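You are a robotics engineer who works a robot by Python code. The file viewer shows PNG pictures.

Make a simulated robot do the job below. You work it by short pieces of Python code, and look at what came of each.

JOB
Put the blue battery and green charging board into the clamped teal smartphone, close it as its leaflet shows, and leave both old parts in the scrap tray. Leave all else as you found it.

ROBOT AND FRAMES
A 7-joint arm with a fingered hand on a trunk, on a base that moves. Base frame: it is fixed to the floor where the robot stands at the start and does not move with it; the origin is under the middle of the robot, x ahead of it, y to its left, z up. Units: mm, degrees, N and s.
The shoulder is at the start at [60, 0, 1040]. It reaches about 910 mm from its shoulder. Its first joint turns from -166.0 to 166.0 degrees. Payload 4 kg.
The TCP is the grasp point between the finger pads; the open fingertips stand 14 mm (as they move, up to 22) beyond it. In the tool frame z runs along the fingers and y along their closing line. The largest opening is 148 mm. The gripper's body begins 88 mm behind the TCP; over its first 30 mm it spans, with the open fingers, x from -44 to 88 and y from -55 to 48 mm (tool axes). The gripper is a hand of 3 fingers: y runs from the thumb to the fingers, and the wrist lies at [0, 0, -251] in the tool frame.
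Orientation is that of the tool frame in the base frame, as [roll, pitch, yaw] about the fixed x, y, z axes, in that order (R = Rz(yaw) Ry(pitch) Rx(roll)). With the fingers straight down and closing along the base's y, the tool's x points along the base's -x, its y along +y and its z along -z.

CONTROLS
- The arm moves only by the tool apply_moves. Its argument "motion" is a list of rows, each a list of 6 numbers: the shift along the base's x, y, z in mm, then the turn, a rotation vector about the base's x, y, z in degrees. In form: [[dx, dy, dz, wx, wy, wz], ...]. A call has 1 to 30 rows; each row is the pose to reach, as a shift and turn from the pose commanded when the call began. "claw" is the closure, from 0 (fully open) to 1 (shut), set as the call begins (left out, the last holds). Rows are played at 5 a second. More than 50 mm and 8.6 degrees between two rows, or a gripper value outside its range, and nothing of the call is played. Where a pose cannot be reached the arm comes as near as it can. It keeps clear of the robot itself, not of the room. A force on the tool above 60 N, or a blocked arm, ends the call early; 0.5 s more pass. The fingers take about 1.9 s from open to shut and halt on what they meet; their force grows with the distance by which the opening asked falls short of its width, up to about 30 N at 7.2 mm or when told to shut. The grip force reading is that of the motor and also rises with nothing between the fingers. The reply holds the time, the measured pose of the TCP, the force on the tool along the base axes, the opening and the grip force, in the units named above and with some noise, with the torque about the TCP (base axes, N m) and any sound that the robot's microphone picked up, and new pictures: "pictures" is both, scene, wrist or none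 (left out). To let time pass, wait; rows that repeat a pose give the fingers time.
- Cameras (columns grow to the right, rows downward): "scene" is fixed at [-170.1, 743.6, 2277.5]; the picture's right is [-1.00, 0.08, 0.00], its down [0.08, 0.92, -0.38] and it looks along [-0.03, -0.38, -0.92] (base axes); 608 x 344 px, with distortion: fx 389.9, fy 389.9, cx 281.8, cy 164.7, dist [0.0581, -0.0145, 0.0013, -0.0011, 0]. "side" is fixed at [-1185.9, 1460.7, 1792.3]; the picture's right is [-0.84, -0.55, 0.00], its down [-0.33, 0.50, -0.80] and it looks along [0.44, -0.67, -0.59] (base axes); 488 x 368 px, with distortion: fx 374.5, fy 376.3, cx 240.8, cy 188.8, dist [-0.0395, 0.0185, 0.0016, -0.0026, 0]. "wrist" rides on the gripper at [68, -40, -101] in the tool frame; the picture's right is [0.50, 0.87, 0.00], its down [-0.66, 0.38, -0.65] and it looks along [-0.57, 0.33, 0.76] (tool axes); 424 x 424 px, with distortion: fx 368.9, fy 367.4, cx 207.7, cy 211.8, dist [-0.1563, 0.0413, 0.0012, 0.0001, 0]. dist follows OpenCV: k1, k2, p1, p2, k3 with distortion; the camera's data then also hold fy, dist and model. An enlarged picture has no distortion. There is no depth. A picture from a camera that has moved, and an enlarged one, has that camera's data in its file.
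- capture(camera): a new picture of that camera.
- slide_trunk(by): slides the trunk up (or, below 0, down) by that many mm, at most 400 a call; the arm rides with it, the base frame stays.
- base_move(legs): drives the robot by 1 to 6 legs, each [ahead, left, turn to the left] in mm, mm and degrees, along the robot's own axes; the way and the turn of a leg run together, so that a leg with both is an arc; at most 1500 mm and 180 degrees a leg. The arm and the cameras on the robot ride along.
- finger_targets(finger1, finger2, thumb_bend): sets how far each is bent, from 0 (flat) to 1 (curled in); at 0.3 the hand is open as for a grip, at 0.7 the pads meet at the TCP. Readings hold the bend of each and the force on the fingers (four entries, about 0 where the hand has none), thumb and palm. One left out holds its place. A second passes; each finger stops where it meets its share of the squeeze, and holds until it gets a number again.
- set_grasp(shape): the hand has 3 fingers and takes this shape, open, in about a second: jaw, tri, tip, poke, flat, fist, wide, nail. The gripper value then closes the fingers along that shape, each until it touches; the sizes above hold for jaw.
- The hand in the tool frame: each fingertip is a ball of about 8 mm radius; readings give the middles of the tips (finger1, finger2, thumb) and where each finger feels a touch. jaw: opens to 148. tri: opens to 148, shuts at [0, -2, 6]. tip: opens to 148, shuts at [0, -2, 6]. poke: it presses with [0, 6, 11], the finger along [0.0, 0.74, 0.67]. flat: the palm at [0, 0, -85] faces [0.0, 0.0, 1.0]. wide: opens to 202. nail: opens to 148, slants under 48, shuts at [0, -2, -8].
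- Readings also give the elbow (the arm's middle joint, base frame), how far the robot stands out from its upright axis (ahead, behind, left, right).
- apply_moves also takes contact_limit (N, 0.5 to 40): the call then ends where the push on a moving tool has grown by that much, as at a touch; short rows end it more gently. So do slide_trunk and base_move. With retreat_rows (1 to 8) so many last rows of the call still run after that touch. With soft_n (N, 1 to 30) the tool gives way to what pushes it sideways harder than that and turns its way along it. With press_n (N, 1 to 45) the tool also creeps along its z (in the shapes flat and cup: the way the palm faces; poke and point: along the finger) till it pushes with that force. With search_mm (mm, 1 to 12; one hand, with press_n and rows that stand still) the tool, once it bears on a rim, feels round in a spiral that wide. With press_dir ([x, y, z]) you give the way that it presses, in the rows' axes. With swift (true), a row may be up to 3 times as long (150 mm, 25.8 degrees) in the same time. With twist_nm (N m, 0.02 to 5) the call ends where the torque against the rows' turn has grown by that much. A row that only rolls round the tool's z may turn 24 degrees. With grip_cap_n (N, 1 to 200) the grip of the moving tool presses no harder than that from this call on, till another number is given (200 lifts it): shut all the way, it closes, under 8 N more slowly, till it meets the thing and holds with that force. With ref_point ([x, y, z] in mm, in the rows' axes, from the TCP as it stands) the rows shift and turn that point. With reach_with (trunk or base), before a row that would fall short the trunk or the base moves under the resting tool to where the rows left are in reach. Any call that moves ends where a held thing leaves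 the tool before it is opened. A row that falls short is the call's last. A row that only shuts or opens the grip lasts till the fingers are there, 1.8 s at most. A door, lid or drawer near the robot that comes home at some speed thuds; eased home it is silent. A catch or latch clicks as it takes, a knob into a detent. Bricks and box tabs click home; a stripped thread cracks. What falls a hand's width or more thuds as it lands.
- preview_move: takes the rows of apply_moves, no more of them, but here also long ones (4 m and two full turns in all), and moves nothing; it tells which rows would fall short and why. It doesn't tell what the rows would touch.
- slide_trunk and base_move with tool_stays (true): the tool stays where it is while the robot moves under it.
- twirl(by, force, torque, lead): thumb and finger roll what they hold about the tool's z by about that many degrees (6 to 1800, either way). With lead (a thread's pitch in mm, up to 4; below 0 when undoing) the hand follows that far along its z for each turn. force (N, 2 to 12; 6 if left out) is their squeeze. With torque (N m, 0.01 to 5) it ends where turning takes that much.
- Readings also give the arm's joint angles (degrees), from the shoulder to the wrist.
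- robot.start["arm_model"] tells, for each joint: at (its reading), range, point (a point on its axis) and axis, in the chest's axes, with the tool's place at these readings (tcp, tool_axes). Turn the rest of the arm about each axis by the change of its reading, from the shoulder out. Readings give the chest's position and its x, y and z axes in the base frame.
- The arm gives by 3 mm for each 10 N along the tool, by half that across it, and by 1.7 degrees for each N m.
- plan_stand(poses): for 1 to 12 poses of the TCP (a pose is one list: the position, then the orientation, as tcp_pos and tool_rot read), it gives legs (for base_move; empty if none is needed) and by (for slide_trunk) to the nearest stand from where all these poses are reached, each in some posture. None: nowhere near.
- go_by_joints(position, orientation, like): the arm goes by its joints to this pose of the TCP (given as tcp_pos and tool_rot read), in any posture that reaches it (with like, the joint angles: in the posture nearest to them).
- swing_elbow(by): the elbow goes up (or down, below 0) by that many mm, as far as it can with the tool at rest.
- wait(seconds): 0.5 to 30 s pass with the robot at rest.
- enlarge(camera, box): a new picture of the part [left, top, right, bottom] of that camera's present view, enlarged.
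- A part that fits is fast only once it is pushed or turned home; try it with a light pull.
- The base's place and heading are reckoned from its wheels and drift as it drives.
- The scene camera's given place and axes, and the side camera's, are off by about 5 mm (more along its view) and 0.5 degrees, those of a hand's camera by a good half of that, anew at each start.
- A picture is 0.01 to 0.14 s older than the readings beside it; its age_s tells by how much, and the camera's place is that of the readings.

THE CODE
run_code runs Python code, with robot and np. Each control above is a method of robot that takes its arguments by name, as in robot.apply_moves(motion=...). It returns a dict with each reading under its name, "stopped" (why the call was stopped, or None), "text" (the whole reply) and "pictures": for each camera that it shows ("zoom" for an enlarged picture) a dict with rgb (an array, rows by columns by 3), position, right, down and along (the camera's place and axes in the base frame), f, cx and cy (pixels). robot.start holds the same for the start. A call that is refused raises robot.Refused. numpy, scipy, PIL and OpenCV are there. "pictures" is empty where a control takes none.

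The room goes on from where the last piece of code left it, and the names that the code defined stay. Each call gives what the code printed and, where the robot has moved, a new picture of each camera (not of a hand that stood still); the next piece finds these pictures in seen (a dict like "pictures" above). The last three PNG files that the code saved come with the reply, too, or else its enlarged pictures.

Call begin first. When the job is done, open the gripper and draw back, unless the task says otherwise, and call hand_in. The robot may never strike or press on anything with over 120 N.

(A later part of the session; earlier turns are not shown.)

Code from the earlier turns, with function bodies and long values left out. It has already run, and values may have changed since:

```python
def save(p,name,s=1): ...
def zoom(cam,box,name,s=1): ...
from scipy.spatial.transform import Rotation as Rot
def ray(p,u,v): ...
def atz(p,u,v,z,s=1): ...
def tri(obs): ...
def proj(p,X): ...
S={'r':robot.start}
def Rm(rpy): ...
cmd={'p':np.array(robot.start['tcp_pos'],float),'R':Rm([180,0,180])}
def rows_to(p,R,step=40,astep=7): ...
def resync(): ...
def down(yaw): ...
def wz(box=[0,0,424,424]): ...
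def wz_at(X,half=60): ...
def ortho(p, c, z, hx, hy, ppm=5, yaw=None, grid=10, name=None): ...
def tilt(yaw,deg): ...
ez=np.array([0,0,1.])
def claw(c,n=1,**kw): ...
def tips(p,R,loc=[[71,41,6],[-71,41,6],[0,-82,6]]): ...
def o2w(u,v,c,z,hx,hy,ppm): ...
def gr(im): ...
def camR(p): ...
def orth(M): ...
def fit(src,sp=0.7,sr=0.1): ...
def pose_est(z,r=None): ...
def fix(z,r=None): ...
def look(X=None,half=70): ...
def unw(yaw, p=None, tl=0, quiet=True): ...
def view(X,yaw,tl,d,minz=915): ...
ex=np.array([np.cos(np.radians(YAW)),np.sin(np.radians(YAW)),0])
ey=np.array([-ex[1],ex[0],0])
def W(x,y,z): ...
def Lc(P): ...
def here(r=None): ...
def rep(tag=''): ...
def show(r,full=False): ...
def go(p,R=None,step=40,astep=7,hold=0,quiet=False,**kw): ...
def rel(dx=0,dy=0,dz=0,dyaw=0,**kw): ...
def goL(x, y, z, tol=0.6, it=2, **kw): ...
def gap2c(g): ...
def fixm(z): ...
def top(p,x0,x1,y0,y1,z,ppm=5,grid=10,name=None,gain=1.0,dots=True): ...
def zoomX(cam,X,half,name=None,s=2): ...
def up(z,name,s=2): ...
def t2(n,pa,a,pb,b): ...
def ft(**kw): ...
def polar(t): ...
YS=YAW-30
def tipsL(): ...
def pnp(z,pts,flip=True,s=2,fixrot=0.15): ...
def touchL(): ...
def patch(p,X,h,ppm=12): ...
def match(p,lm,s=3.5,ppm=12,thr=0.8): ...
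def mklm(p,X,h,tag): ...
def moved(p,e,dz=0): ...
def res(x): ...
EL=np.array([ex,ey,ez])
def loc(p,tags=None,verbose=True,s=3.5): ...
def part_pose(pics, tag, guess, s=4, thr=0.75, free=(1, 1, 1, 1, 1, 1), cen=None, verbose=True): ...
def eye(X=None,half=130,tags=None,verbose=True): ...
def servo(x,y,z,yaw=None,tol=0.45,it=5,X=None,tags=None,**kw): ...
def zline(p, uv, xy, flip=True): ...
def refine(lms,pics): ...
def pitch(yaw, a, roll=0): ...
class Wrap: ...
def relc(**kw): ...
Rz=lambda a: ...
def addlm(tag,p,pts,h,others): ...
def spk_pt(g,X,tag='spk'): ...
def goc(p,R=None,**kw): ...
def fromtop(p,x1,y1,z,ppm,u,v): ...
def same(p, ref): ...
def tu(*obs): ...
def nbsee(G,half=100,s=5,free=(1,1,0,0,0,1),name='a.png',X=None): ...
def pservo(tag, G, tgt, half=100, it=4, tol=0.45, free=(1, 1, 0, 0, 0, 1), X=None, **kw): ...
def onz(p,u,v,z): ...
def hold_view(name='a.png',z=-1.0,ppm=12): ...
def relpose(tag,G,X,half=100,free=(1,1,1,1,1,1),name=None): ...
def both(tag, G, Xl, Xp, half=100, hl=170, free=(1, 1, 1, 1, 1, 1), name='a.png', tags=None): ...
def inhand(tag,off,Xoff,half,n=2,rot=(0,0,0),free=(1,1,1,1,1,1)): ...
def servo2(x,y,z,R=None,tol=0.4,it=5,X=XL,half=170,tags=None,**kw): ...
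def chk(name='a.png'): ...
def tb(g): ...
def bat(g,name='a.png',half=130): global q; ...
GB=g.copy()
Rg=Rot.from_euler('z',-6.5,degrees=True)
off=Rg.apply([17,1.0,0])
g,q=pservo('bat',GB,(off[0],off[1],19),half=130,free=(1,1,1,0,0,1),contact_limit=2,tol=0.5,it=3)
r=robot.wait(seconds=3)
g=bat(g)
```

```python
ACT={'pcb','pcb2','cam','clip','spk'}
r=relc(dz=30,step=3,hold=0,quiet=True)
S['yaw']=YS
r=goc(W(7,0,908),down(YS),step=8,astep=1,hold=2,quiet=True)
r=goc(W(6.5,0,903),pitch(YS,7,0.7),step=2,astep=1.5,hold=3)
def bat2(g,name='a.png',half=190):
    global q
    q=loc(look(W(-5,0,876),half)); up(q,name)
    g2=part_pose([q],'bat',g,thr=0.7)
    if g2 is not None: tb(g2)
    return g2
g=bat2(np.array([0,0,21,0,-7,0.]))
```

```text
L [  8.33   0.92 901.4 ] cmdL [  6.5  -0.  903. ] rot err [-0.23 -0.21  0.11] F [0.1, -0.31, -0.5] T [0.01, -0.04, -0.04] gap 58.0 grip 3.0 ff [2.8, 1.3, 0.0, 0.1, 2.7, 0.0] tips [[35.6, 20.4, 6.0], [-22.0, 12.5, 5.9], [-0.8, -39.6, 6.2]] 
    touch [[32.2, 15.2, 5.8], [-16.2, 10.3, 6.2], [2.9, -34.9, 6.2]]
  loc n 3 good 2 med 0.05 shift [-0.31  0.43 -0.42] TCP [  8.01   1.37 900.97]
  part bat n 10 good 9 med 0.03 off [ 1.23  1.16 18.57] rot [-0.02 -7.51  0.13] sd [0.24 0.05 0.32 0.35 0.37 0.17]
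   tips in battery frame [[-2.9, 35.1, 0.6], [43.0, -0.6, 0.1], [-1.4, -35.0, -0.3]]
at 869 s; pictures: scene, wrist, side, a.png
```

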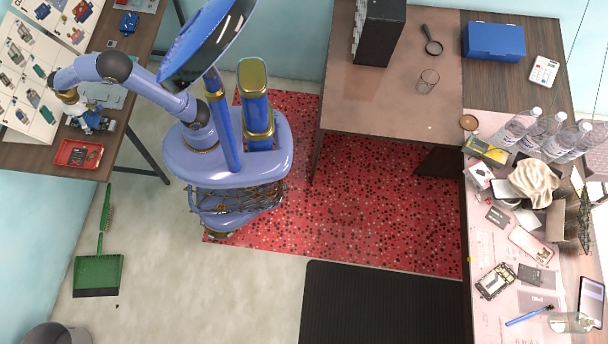

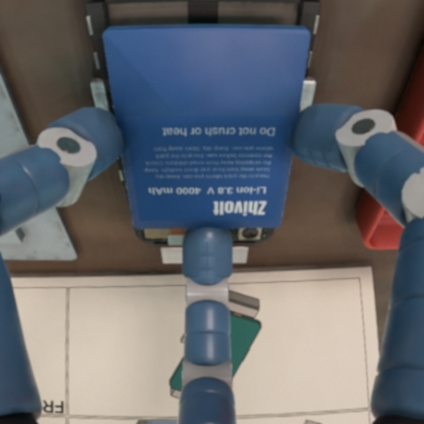

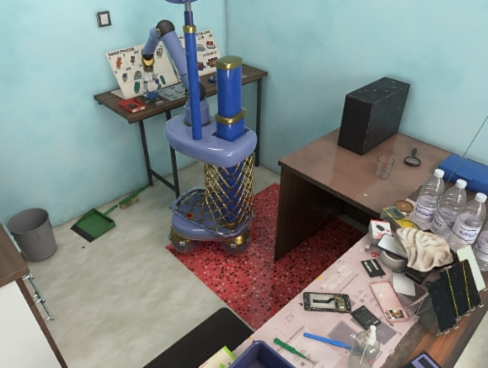

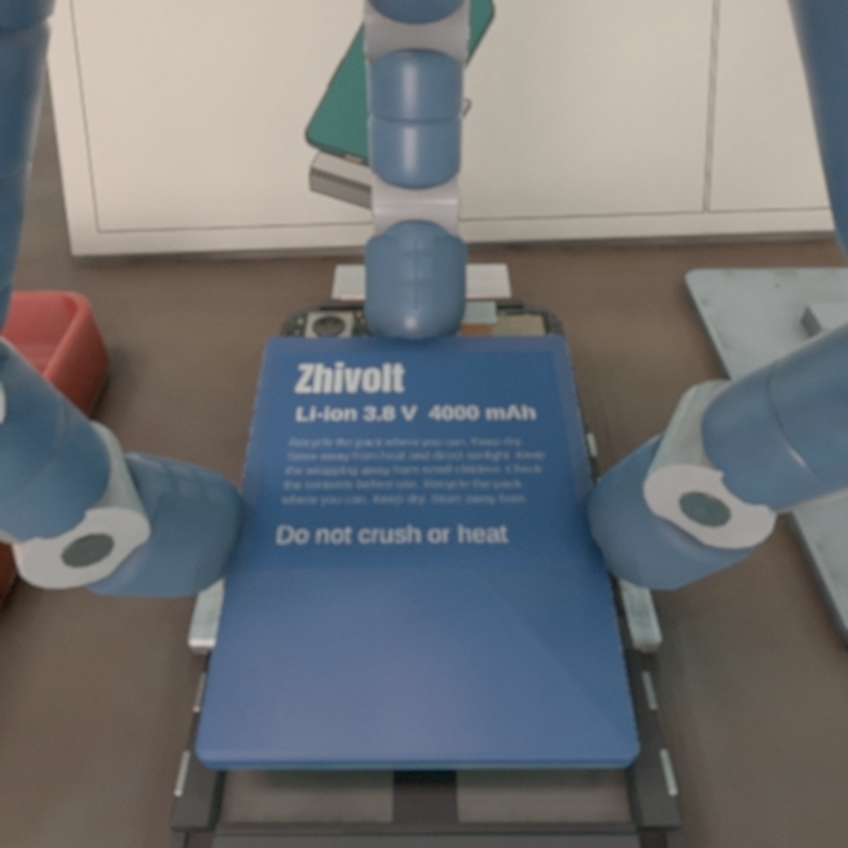

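```python
r=relc(dx=-1.6,dy=-1.1,dz=-8.5,step=1.2,hold=3,contact_limit=2.5)
g=bat2(np.array([-.4,0,10,0,-7.5,0.]),half=212)
z=look(W(-46,0.6,873),110)
d=q['position']-z['position']; print(EL@d)
up(z,'b.png')
top(q,-60,-20,-42,42,872.65,ppm=10,grid=5,dots=False,gain=1.7,name='c.png');
```

```text
L [  4.99  -0.43 895.44] cmdL [  4.9  -1.1 894.5] rot err [-0.3  -0.26  0.07] F [0.03, -0.08, -0.62] T [-0.02, -0.02, -0.05] gap 58.0 grip 2.7 ff [2.9, 1.3, 0.0, 0.0, 2.8, 0.1] tips [[35.6, 20.4, 6.0], [-22.0, 12.5, 5.9], [-0.8, -39.6, 6.2]] 
    touch [[32.3, 15.4, 5.9], [-16.5, 9.8, 6.2], [2.6, -34.9, 6.2]]
  loc n 9 good 8 med 0.33 shift [ 0.33  0.09 -0.61] TCP [  5.33  -0.29 894.83]
  part bat n 12 good 9 med 0.06 off [-1.48 -0.47 12.41] rot [-0.17 -7.57  0.04] sd [0.27 0.05 0.36 0.36 0.42 0.15]
   tips in battery frame [[-2.9, 35.1, 0.6], [43.0, -0.5, 0.1], [-1.4, -35.1, -0.4]]
[ 0.33  0.09 -0.61]
at 871 s; pictures: scene, wrist, side, a.png, b.png, c.png
```

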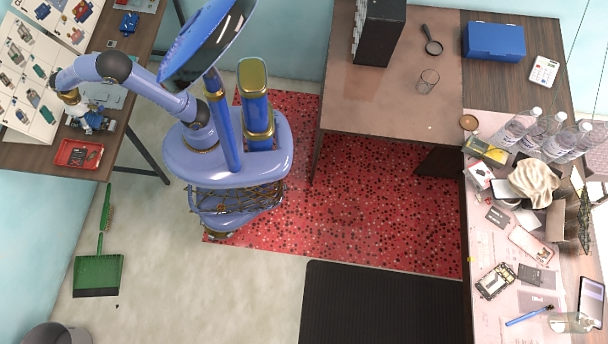

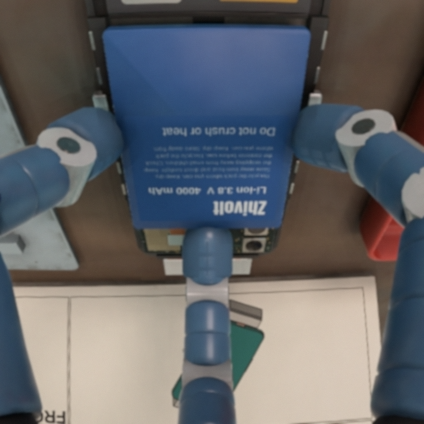

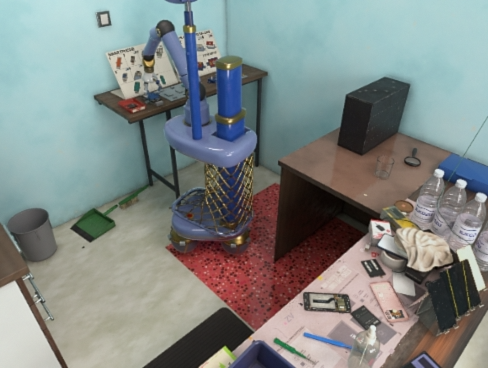

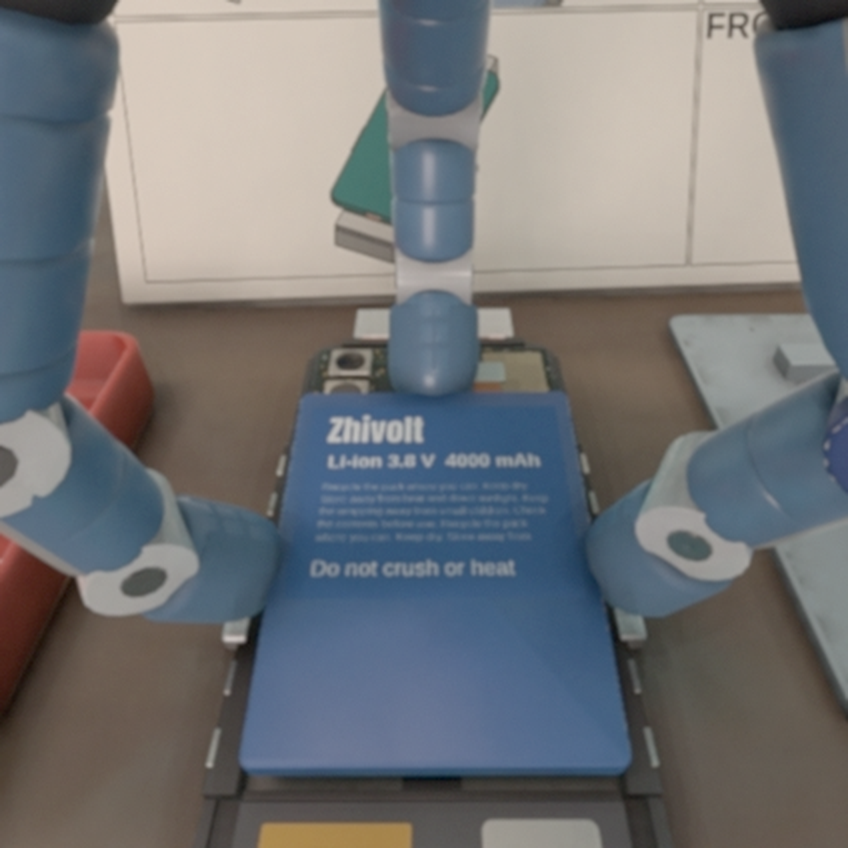

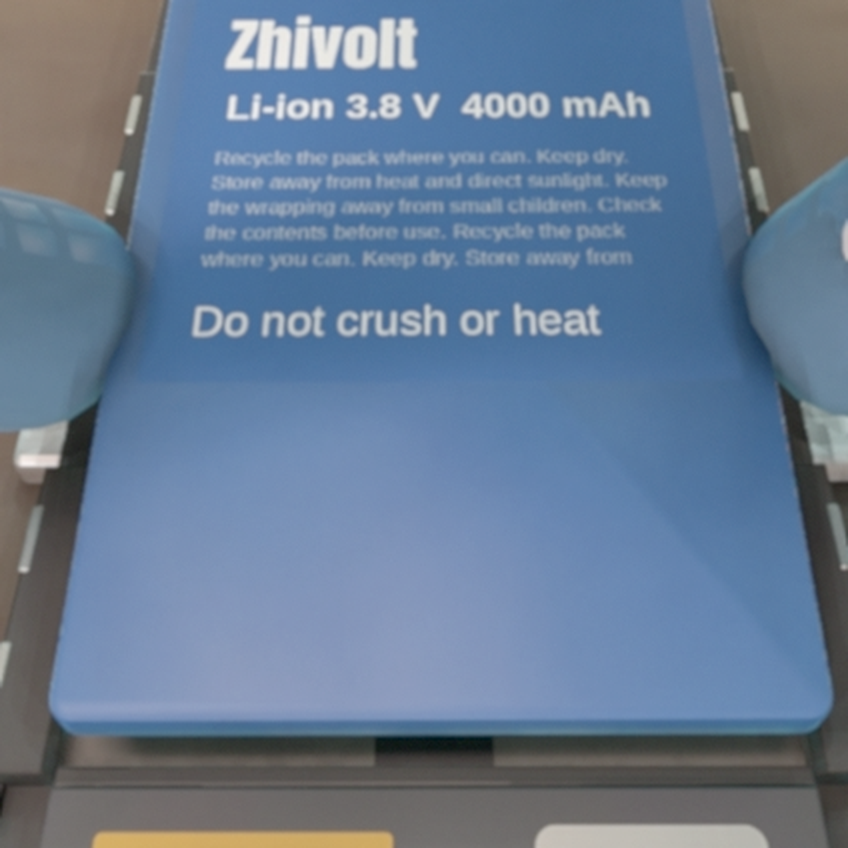

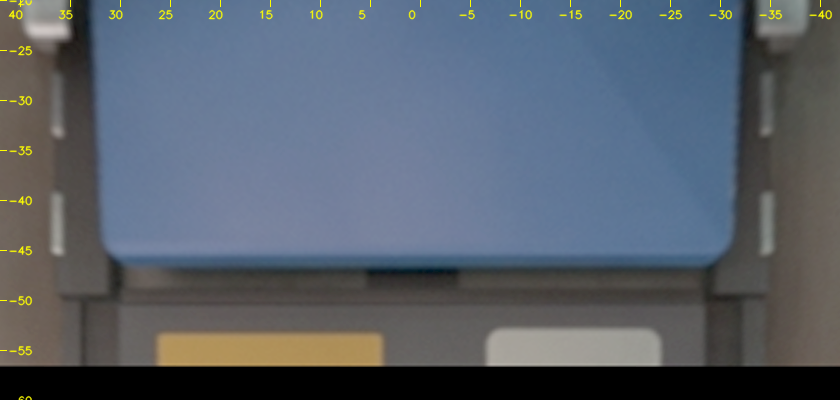

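```python
T=np.array([-0.3,0,9.3])
for i in range(4):
    e=T-g[:3]
    if np.abs(e[:2]).max()<0.35 and abs(e[2])<0.8: break
    k=1 if i==0 else .7
    r=relc(dx=e[0]*k,dy=e[1]*k,dz=e[2]*k,step=0.8,hold=3,contact_limit=2.5,quiet=True)
    g=bat2(np.r_[T,g[3:]],half=212)
    if r['stopped']: break
z=look(W(-46,0.6,873),110); up(z,'b.png')
```

```text
loc n 11 good 10 med 0.16 shift [-0.44  0.7  -0.53] TCP [  6.04   0.35 889.52]
  part bat n 10 good 9 med 0.06 off [-0.76  0.17  7.08] rot [-0.19 -7.57  0.05] sd [0.27 0.04 0.36 0.36 0.42 0.14]
   tips in battery frame [[-2.9, 35.1, 0.7], [43.0, -0.5, 0.1], [-1.4, -35.1, -0.4]]
  loc n 9 good 9 med 0.11 shift [-0.09  0.39  0.75] TCP [  6.32  -0.12 891.49]
  part bat n 11 good 9 med 0.04 off [-0.57 -0.32  9.14] rot [-0.08 -7.54  0.11] sd [0.27 0.06 0.36 0.4  0.42 0.19]
   tips in battery frame [[-2.8, 35.1, 0.5], [43.1, -0.6, 0.1], [-1.3, -35.1, -0.4]]
at 874 s; pictures: scene, wrist, side, a.png, b.png
```

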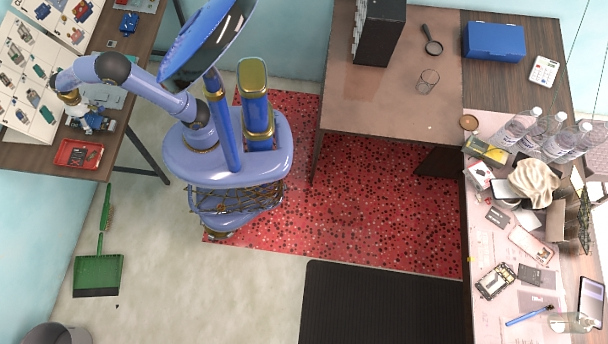

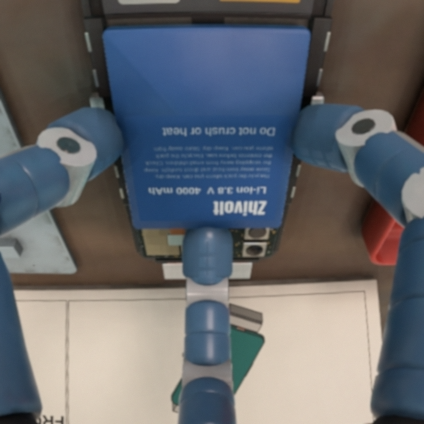

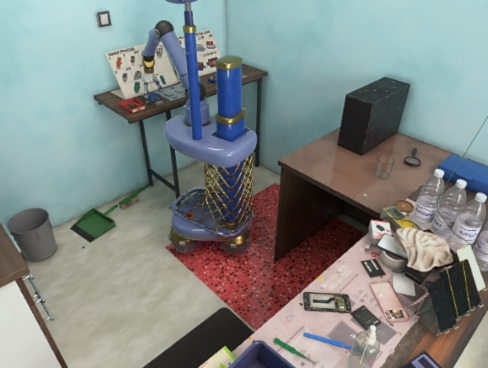

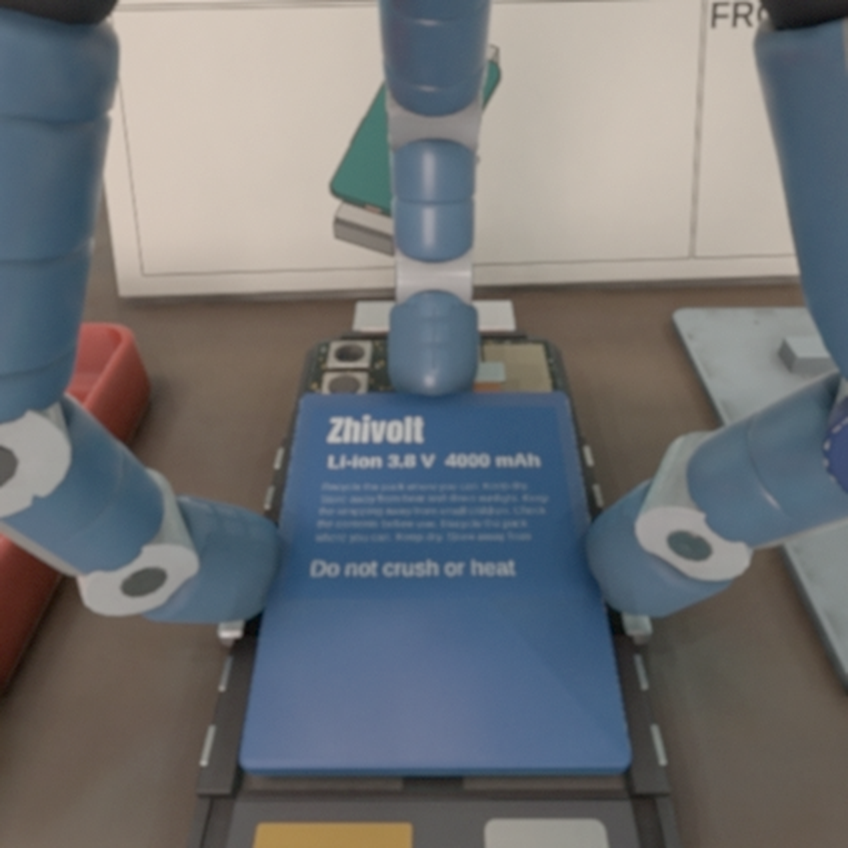

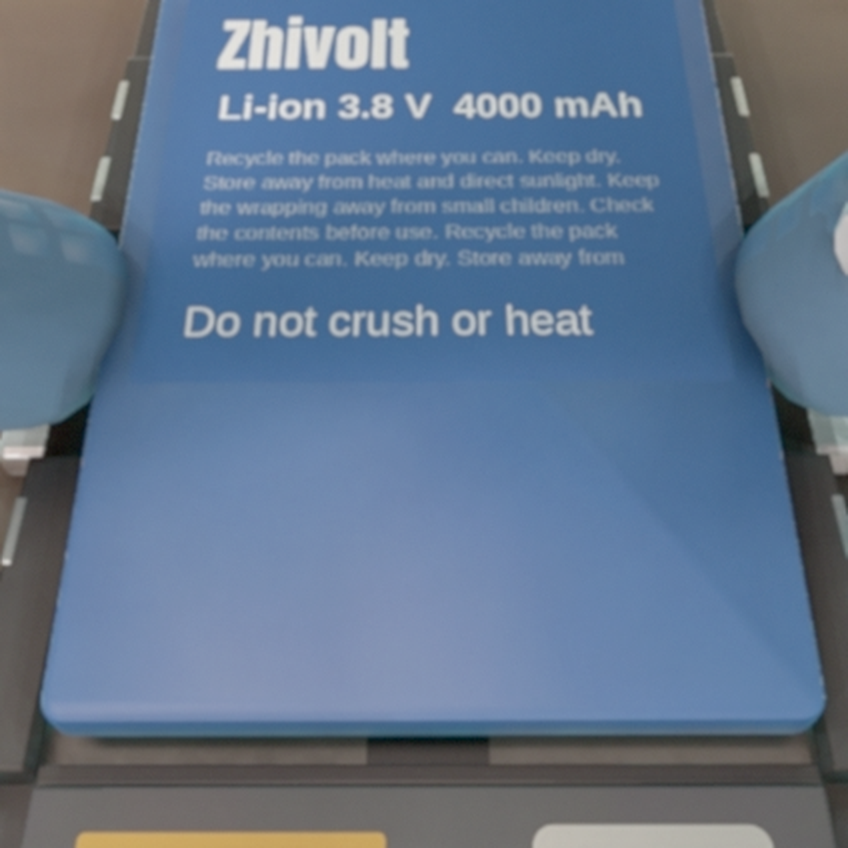

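```python
r=rel(dx=0.3,dy=0.3,dz=-6,step=0.35,contact_limit=1.6,hold=2); print(touchL())
g=bat2(np.r_[-.3,0,5,g[3:]],half=212)
z=look(W(-46,0.6,873),110); up(z,'b.png')
```

```text
L [  7.96   0.82 888.26] cmdL [  6.53  -0.62 890.36] rot err [-0.14 -0.2   0.11] F [-1.1, -0.8, 0.8] T [0.01, 0.01, 0.06] gap 58.3 grip 3.0 ff [2.9, 1.6, 0.0, 0.1, 3.7, 0.1] tips [[35.6, 20.5, 5.8], [-22.0, 12.5, 5.9], [-0.8, -39.6, 6.2]] STOP stopped in row 11: the force on the tool changed by as much as was asked; the commanded pose now lies on the row's line, as far along as the tool got
    touch [[32.5, 15.1, 8.8], [-16.7, 9.2, 5.9], [3.0, -35.6, 7.5]]
    stopped in row 11 the force on the tool changed by as much as was asked; the commanded pose now lies on the row's line, as far along as the tool got
[[-11.5, 30.2, 877.2], [27.6, 0.5, 884.8], [-11.3, -28.5, 877.9]]
  loc n 11 good 9 med 0.2 shift [-0.47  0.15  0.07] TCP [  7.52   1.02 888.36]
  part bat n 12 good 9 med 0.04 off [0.61 0.69 6.23] rot [ 0.4  -7.17  0.26] sd [0.27 0.06 0.36 0.39 0.41 0.19]
   tips in battery frame [[-2.7, 35.3, 0.3], [43.1, -0.5, 0.1], [-1.4, -34.9, -0.4]]
at 877 s; pictures: scene, wrist, side, a.png, b.png
```

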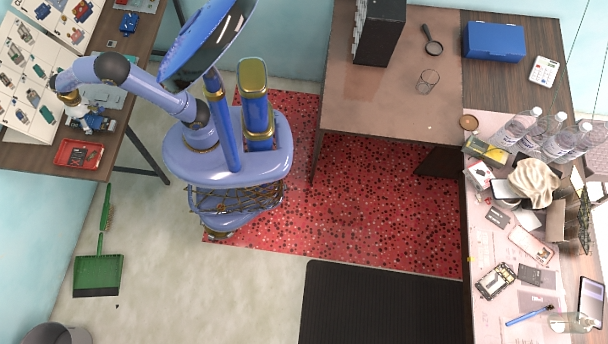

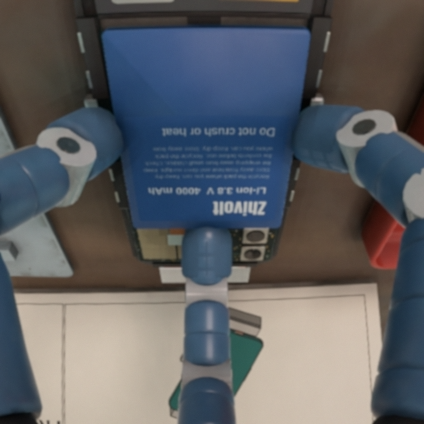

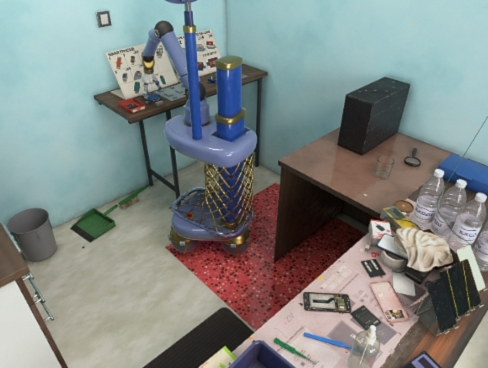

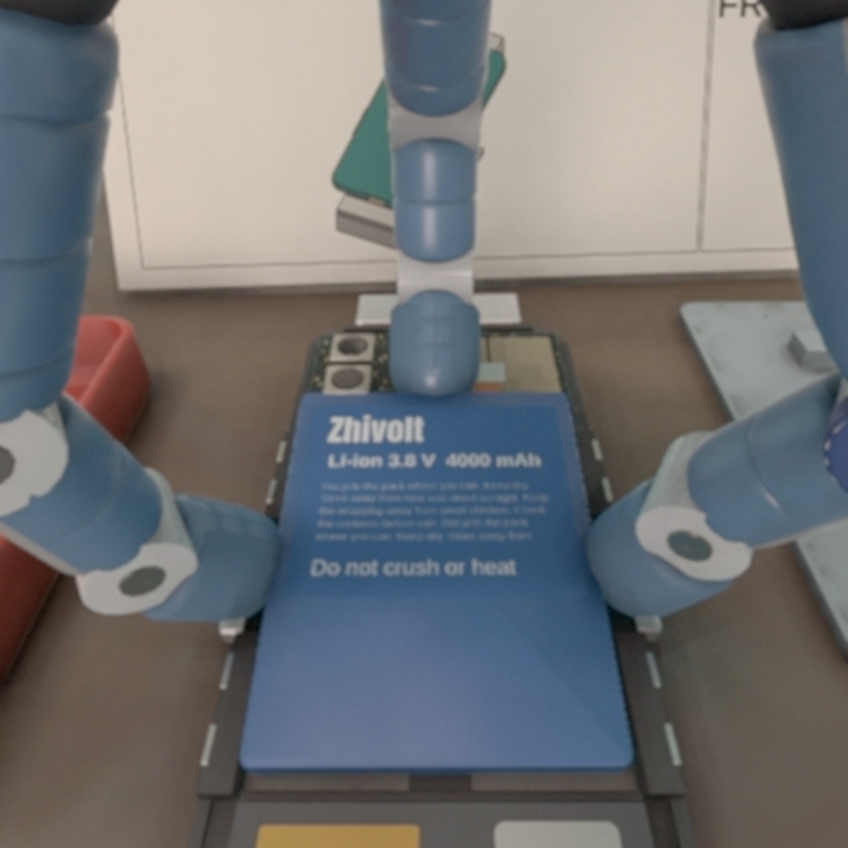

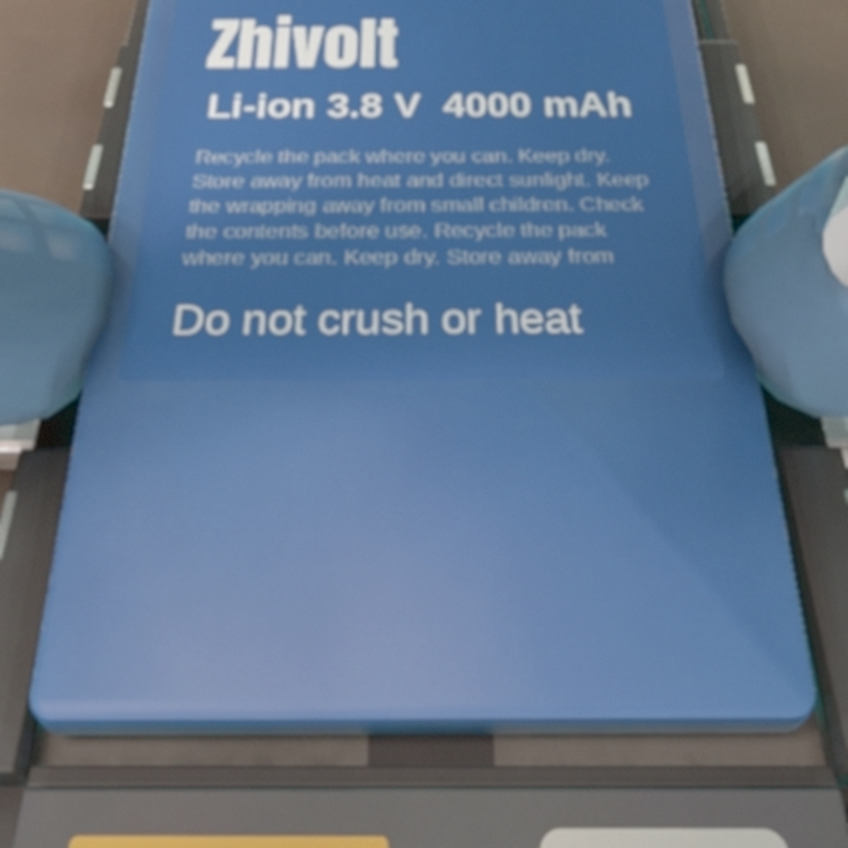

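```python
r=relc(dx=-0.5,dy=-0.4,dz=0.5,step=0.3,hold=3,contact_limit=3)
g=bat2(np.r_[-.3,0,6.5,g[3:]],half=212)
for i in range(4):
    e=np.array([-0.3,0,6.6])-g[:3]
    if abs(e[0])<0.4 and abs(e[1])<0.3 and abs(e[2])<0.9: break
    r=relc(dx=e[0]*.55,dy=e[1]*.55,dz=np.clip(e[2]*.4,-.5,.5),step=0.3,hold=3,contact_limit=3,quiet=True)
    g=bat2(np.r_[-.3,0,6.5,g[3:]],half=212)
rep()
```

```text
L [  7.73  -0.58 889.31] cmdL [  6.03  -1.02 890.86] rot err [-0.25 -0.32  0.05] F [-0.24, -0.2, -0.64] T [0.02, -0.02, -0.04] gap 58.4 grip 3.2 ff [2.7, 1.3, 0.1, 0.0, 2.7, 0.0] tips [[36.2, 19.8, 5.9], [-22.0, 12.5, 5.9], [-0.8, -39.6, 6.2]] 
    touch [[33.1, 15.7, 5.8], [-16.5, 10.1, 5.6], [3.0, -35.3, 5.4]]
  loc n 10 good 9 med 0.14 shift [-0.91  0.6   0.24] TCP [  6.81   0.08 889.54]
  part bat n 12 good 9 med 0.08 off [-0.25 -0.13  7.29] rot [ 0.26 -7.68  0.18] sd [0.27 0.06 0.36 0.41 0.43 0.2 ]
   tips in battery frame [[-3.4, 34.9, 0.3], [43.3, -0.6, -0.1], [-1.2, -35.0, -0.4]]
 L [  7.73  -0.58 889.31] cmdL [  6.03  -1.02 890.86] rot err [-0.25 -0.32  0.05] F [-0.24, -0.2, -0.64] T [0.02, -0.02, -0.04] gap 58.4 grip 3.2 ff [2.7, 1.3, 0.1, 0.0, 2.7, 0.0] tips [[36.2, 19.8, 5.9], [-22.0, 12.5, 5.9], [-0.8, -39.6, 6.2]] 
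    touch [[33.1, 15.7, 5.8], [-16.5, 10.1, 5.6], [3.0, -35.3, 5.4]]
at 878 s; pictures: scene, wrist, side, a.png
```

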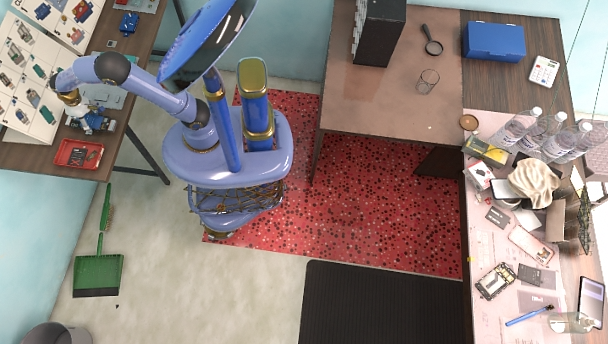

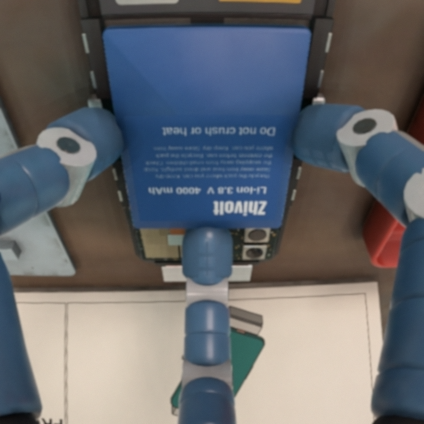

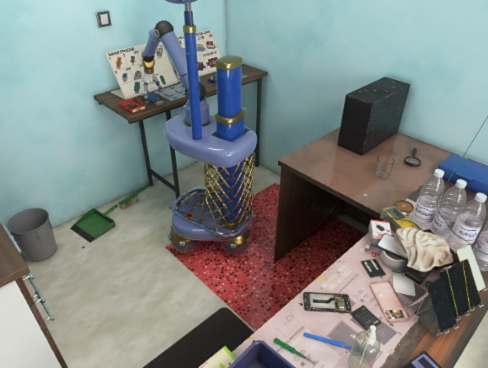

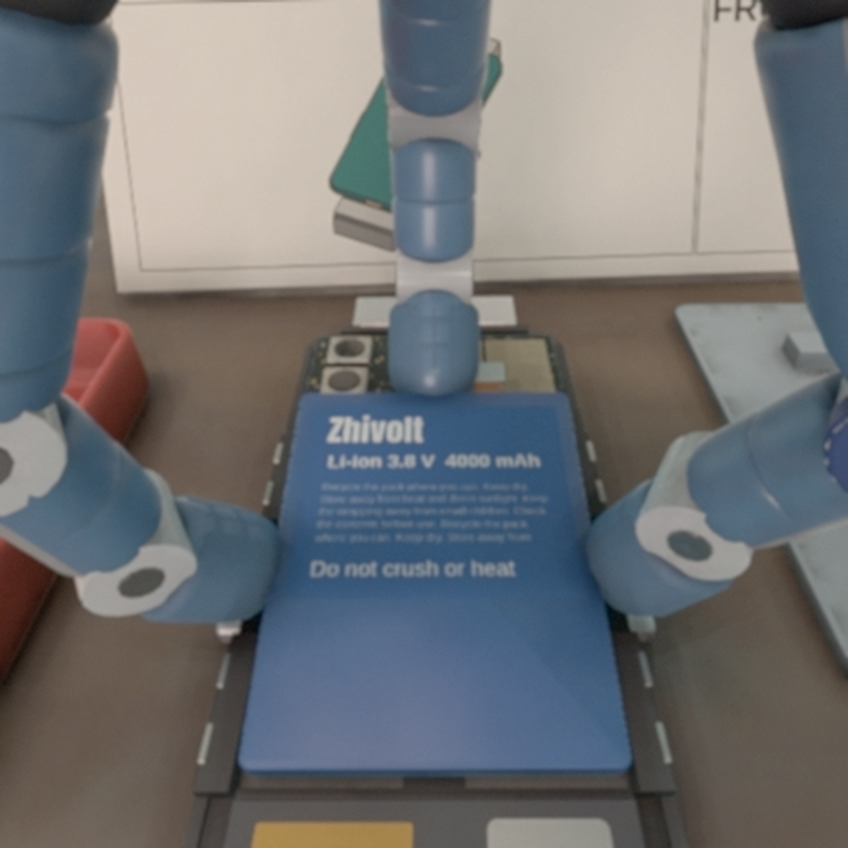

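```python
piv=cmd['p']+EL.T@np.array([-18.5,0,-8.3]); dR=Rot.from_rotvec(-ey*2.2,degrees=True)
r=goc(piv+dR.apply(cmd['p']-piv)-0.15*ex,dR*cmd['R'],step=0.3,astep=0.4,hold=3,contact_limit=2.5)
g=bat2(np.r_[-.3,0,7,0,-9.7,0],half=212)
if abs(g[1])<0.5 and -1.2<g[0]<0.3:
    r=claw(gap2c(72),n=6); rep()
    g=bat2(np.zeros(6),half=212,name='b.png')
```

```text
L [  6.69  -0.58 889.86] cmdL [  5.55  -1.02 891.56] rot err [ 0.08 -0.17  0.1 ] F [0.13, -0.01, -0.61] T [0.02, 0.0, 0.01] gap 58.3 grip 3.0 ff [2.7, 1.4, 0.0, 0.1, 2.6, 0.0] tips [[36.2, 19.8, 5.9], [-22.0, 12.5, 5.9], [-0.8, -39.6, 6.2]] 
    touch [[32.6, 15.2, 5.3], [-16.4, 10.8, 6.2], [2.8, -34.8, 6.1]]
  loc n 9 good 8 med 0.12 shift [-0.42  0.65  0.18] TCP [  6.33   0.11 890.1 ]
  part bat n 10 good 9 med 0.06 off [-0.46 -0.04  7.2 ] rot [ 0.5  -9.73  0.29] sd [0.28 0.06 0.34 0.39 0.42 0.2 ]
   tips in battery frame [[-3.3, 34.9, 0.4], [43.3, -0.7, -0.1], [-1.2, -35.1, -0.3]]
 L [  6.63  -0.59 890.  ] cmdL [  5.55  -1.02 891.56] rot err [ 0.08 -0.16  0.1 ] F [0.15, -0.02, -0.08] T [-0.01, 0.03, 0.02] gap 72.1 grip 0.0 ff [0.0, 0.1, 0.0, 0.0, 0.0, 0.1] tips [[38.4, 21.9, 6.3], [-37.7, 22.2, 5.8], [-0.2, -44.9, 5.6]] 
  loc n 22 good 21 med 0.19 shift [-0.36  0.67  0.15] TCP [  6.36   0.14 890.24]
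  part bat n 9 good 9 med 0.04 off [ 0.26  0.05 -0.1 ] rot [0.01 0.07 0.02] sd [0.29 0.06 0.38 0.35 0.37 0.18]
   tips in battery frame [[-5.0, 37.7, 7.0], [60.2, -0.0, 17.8], [-4.8, -39.4, 6.6]]
at 882 s; pictures: scene, wrist, side, a.png, b.png
```

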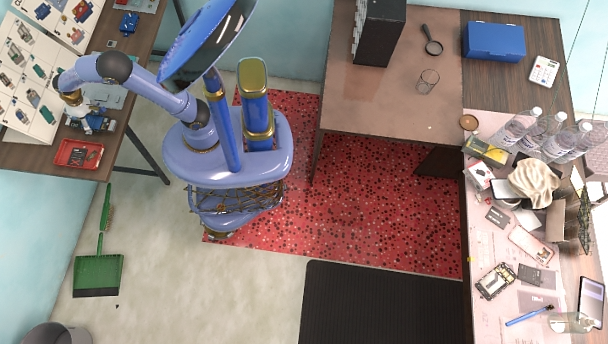

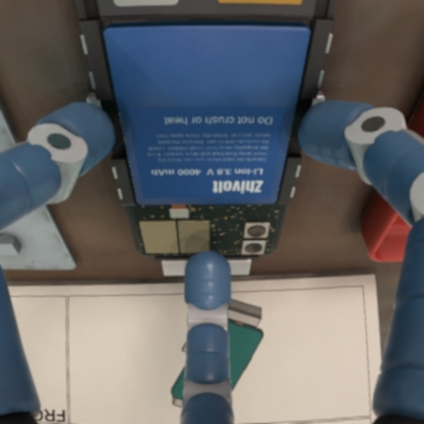

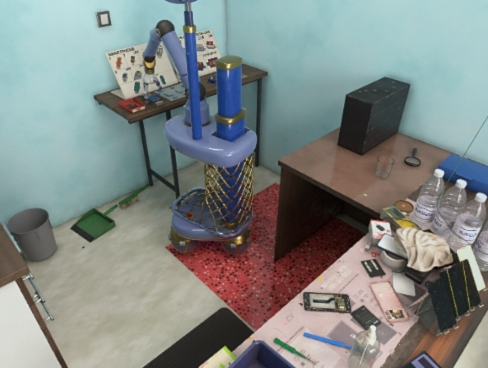

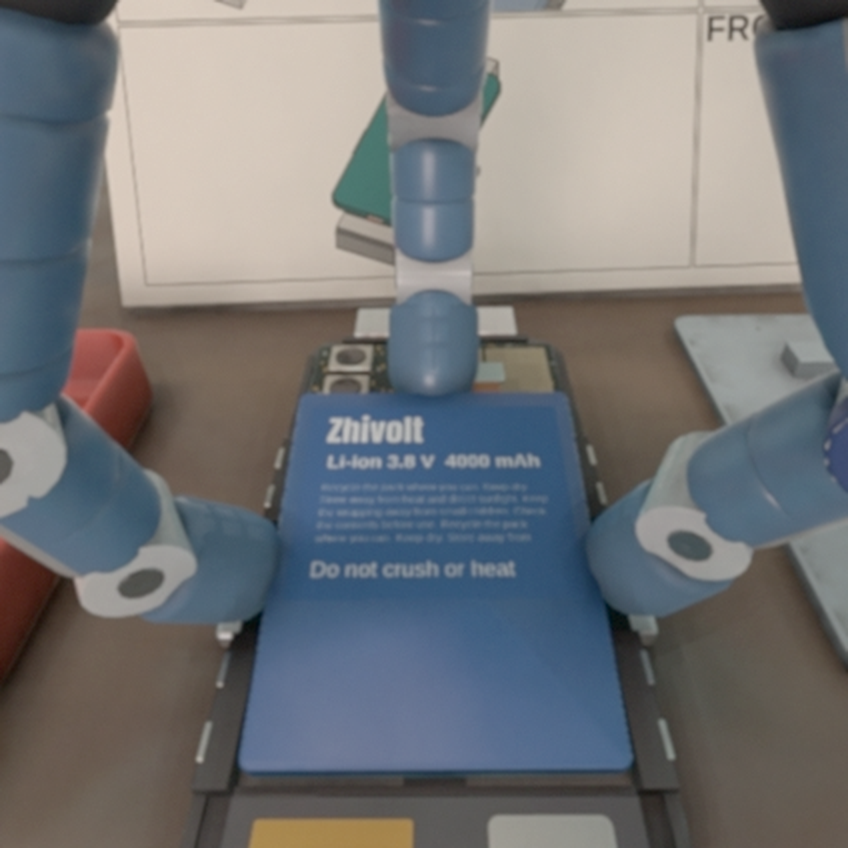

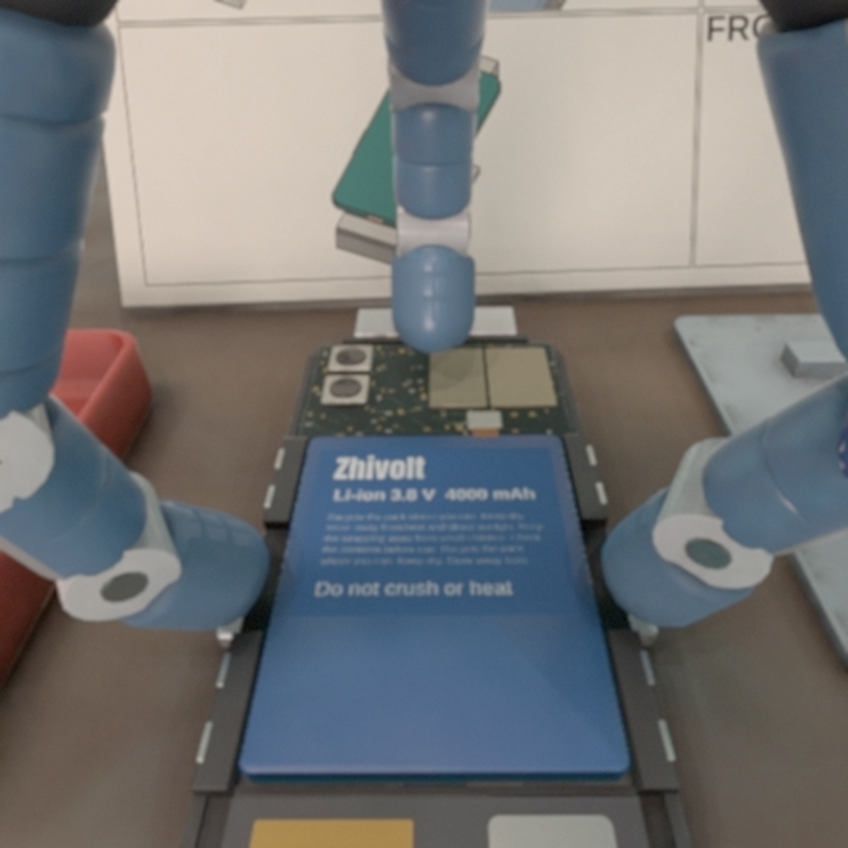

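```python
r=rel(dz=20,step=3,hold=0,quiet=True)
r=go(W(-8,0,905),down(YS),step=5,astep=3,hold=0,quiet=True)
r=claw(gap2c(26),n=5); print(polar(S['r']['fingertips']))
r=go(W(-8,0,894),step=3,hold=2,quiet=True,contact_limit=2)
r=rel(dz=-8,step=0.5,contact_limit=2,hold=1); print(touchL())
for i in range(4):
    if 'heard' in r: break
    r=rel(dz=-0.6,step=0.3,contact_limit=4,hold=3)
    if r['mean force' if 'mean force' in r else 'contact_force'][2]>7: break
g=bat2(np.zeros(6),half=212)
```

```text
[(20.6, 5.6), (21.3, 6.5), (21.0, 6.1)]
 L [ -6.57  -1.02 890.03] cmdL [ -8.    -0.   890.74] rot err [-0.27 -0.08  0.03] F [0.5, -0.4, 0.7] T [0.01, 0.02, -0.01] gap 26.8 grip 0.1 ff [0.1, 0.0, 0.0, 0.0, 1.2, 0.0] tips [[19.3, 11.6, 6.2], [-17.9, 11.6, 6.5], [0.5, -21.0, 6.1]] STOP stopped in row 9: the force on the tool changed by as much as was asked; the commanded pose now lies on the row's line, as far along as the tool got
    touch [None, None, [2.3, -22.6, 14.5]]
    heard snap
    stopped in row 9 the force on the tool changed by as much as was asked; the commanded pose now lies on the row's line, as far along as the tool got
[None, None, [-19.8, -19.5, 875.6]]
  loc n 21 good 21 med 0.16 shift [0.08 0.32 0.05] TCP [ -6.42  -0.59 890.13]
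  part bat n 6 good 6 med 0.14 off [-0.02 -0.01 -0.02] rot [ 0.19  0.09 -0.05] sd [0.44 0.1  0.68 0.73 0.77 0.29]
   tips in battery frame [[-7.4, 18.5, 9.8], [24.9, -0.0, 9.7], [-7.3, -19.1, 10.1]]
at 891 s; pictures: scene, wrist, side, a.png
```

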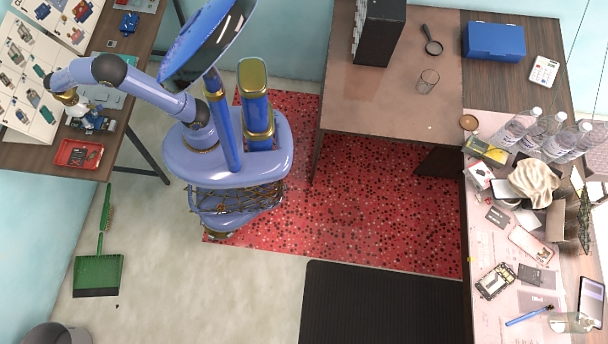

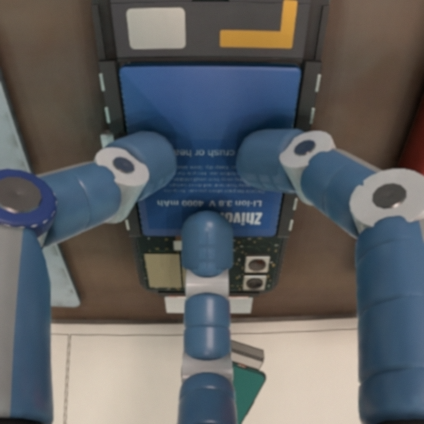

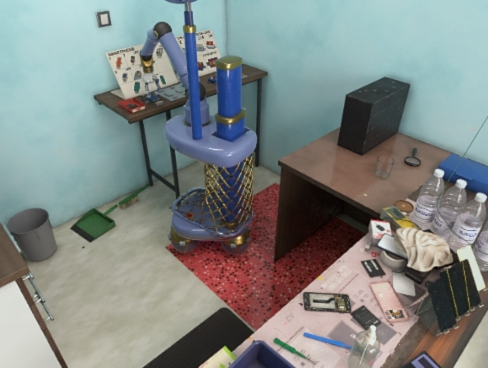

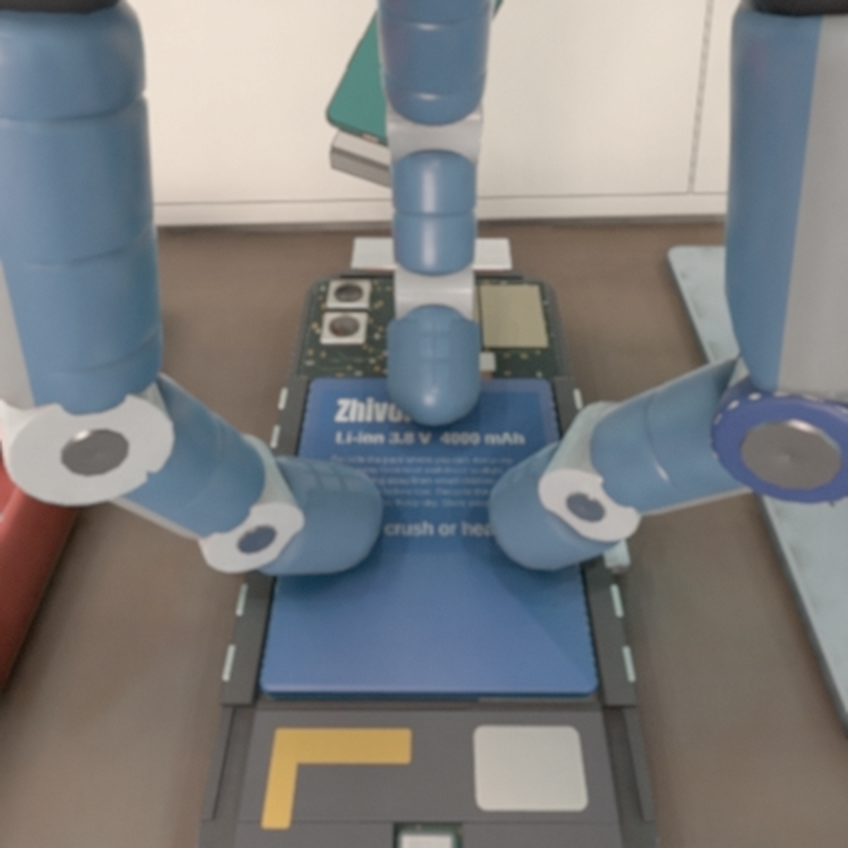

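```python
r=rel(dz=-1.5,step=0.3,contact_limit=5,hold=3)
r=rel(dz=12,step=2,hold=1,quiet=True)
Rp=pitch(YS,-6)
r=go(W(14.5,-10,900),Rp,step=4,astep=2,hold=2,quiet=True)
def tipsq(q): return Lc(q['tp']+q['tR'].apply(np.array(S['r']['fingertips'])))
for i in range(2):
    q=eye((10,0,874),200,verbose=False); t=tipsq(q)[1]; e=np.array([35.3,-11,887])-t
    r=rel(dx=e[0],dy=e[1],dz=e[2],step=2,hold=2,quiet=True)
r=rel(dz=-8,step=0.5,contact_limit=2.5,hold=1); print(touchL())
q=eye((10,0,874),200); print(tipsq(q))
r=rel(dz=30,step=3,hold=2,quiet=True)
r=claw(0,n=1)
r=go(W(15,0,935),down(YS),step=6,astep=3,hold=3,quiet=True)
q=eye((0,0,874),150); up(q,'a.png')
g=part_pose([q],'bat',np.zeros(6),free=(1,1,0,0,0,1))
z=look(W(35,-11,873),45); up(z,'b.png')
```

```text
L [ -7.27  -0.33 889.97] cmdL [ -8.    -0.   889.24] rot err [-0.25 -0.07  0.07] F [-0.26, 0.55, 3.72] T [0.08, 0.05, -0.02] gap 26.6 grip 0.1 ff [4.2, 0.1, 0.0, 0.0, 0.0, 0.1] tips [[17.5, 9.9, 5.6], [-17.9, 11.6, 6.5], [0.5, -21.0, 6.1]] 
    touch [[16.3, 9.3, 14.9], None, None]
 L [ 16.27 -12.51 890.1 ] cmdL [ 14.01 -13.05 892.02] rot err [-0.34 -0.12  0.06] F [-0.1, 0.3, 1.3] T [0.0, -0.06, 0.0] gap 27.0 grip 0.0 ff [0.0, 1.8, 0.0, 0.0, 0.0, 0.0] tips [[17.5, 9.9, 5.6], [-17.2, 10.1, 5.8], [0.5, -21.0, 6.1]] STOP stopped in row 12: the force on the tool changed by as much as was asked; the commanded pose now lies on the row's line, as far along as the tool got
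    touch [None, [-15.4, 10.5, 15.3], None]
    stopped in row 12 the force on the tool changed by as much as was asked; the commanded pose now lies on the row's line, as far along as the tool got
[None, [33.2, -11.2, 873.0], None]
  loc n 23 good 23 med 0.13 shift [-0.67  0.3   0.28] TCP [ 15.63 -12.13 890.4 ]
[[  4.88   5.14 885.76]
 [ 34.89 -11.98 882.61]
 [  4.18 -30.12 885.53]]
  loc n 25 good 25 med 0.12 shift [0.01 1.07 1.29] TCP [ 15.82   0.82 933.71]
  part bat n 9 good 9 med 0.06 off [ 0.01 -0.    0.  ] rot [-0.    0.    0.04] sd [0.04 0.04 0.01 0.01 0.01 0.12]
at 907 s; pictures: scene, wrist, side, a.png, b.png
```

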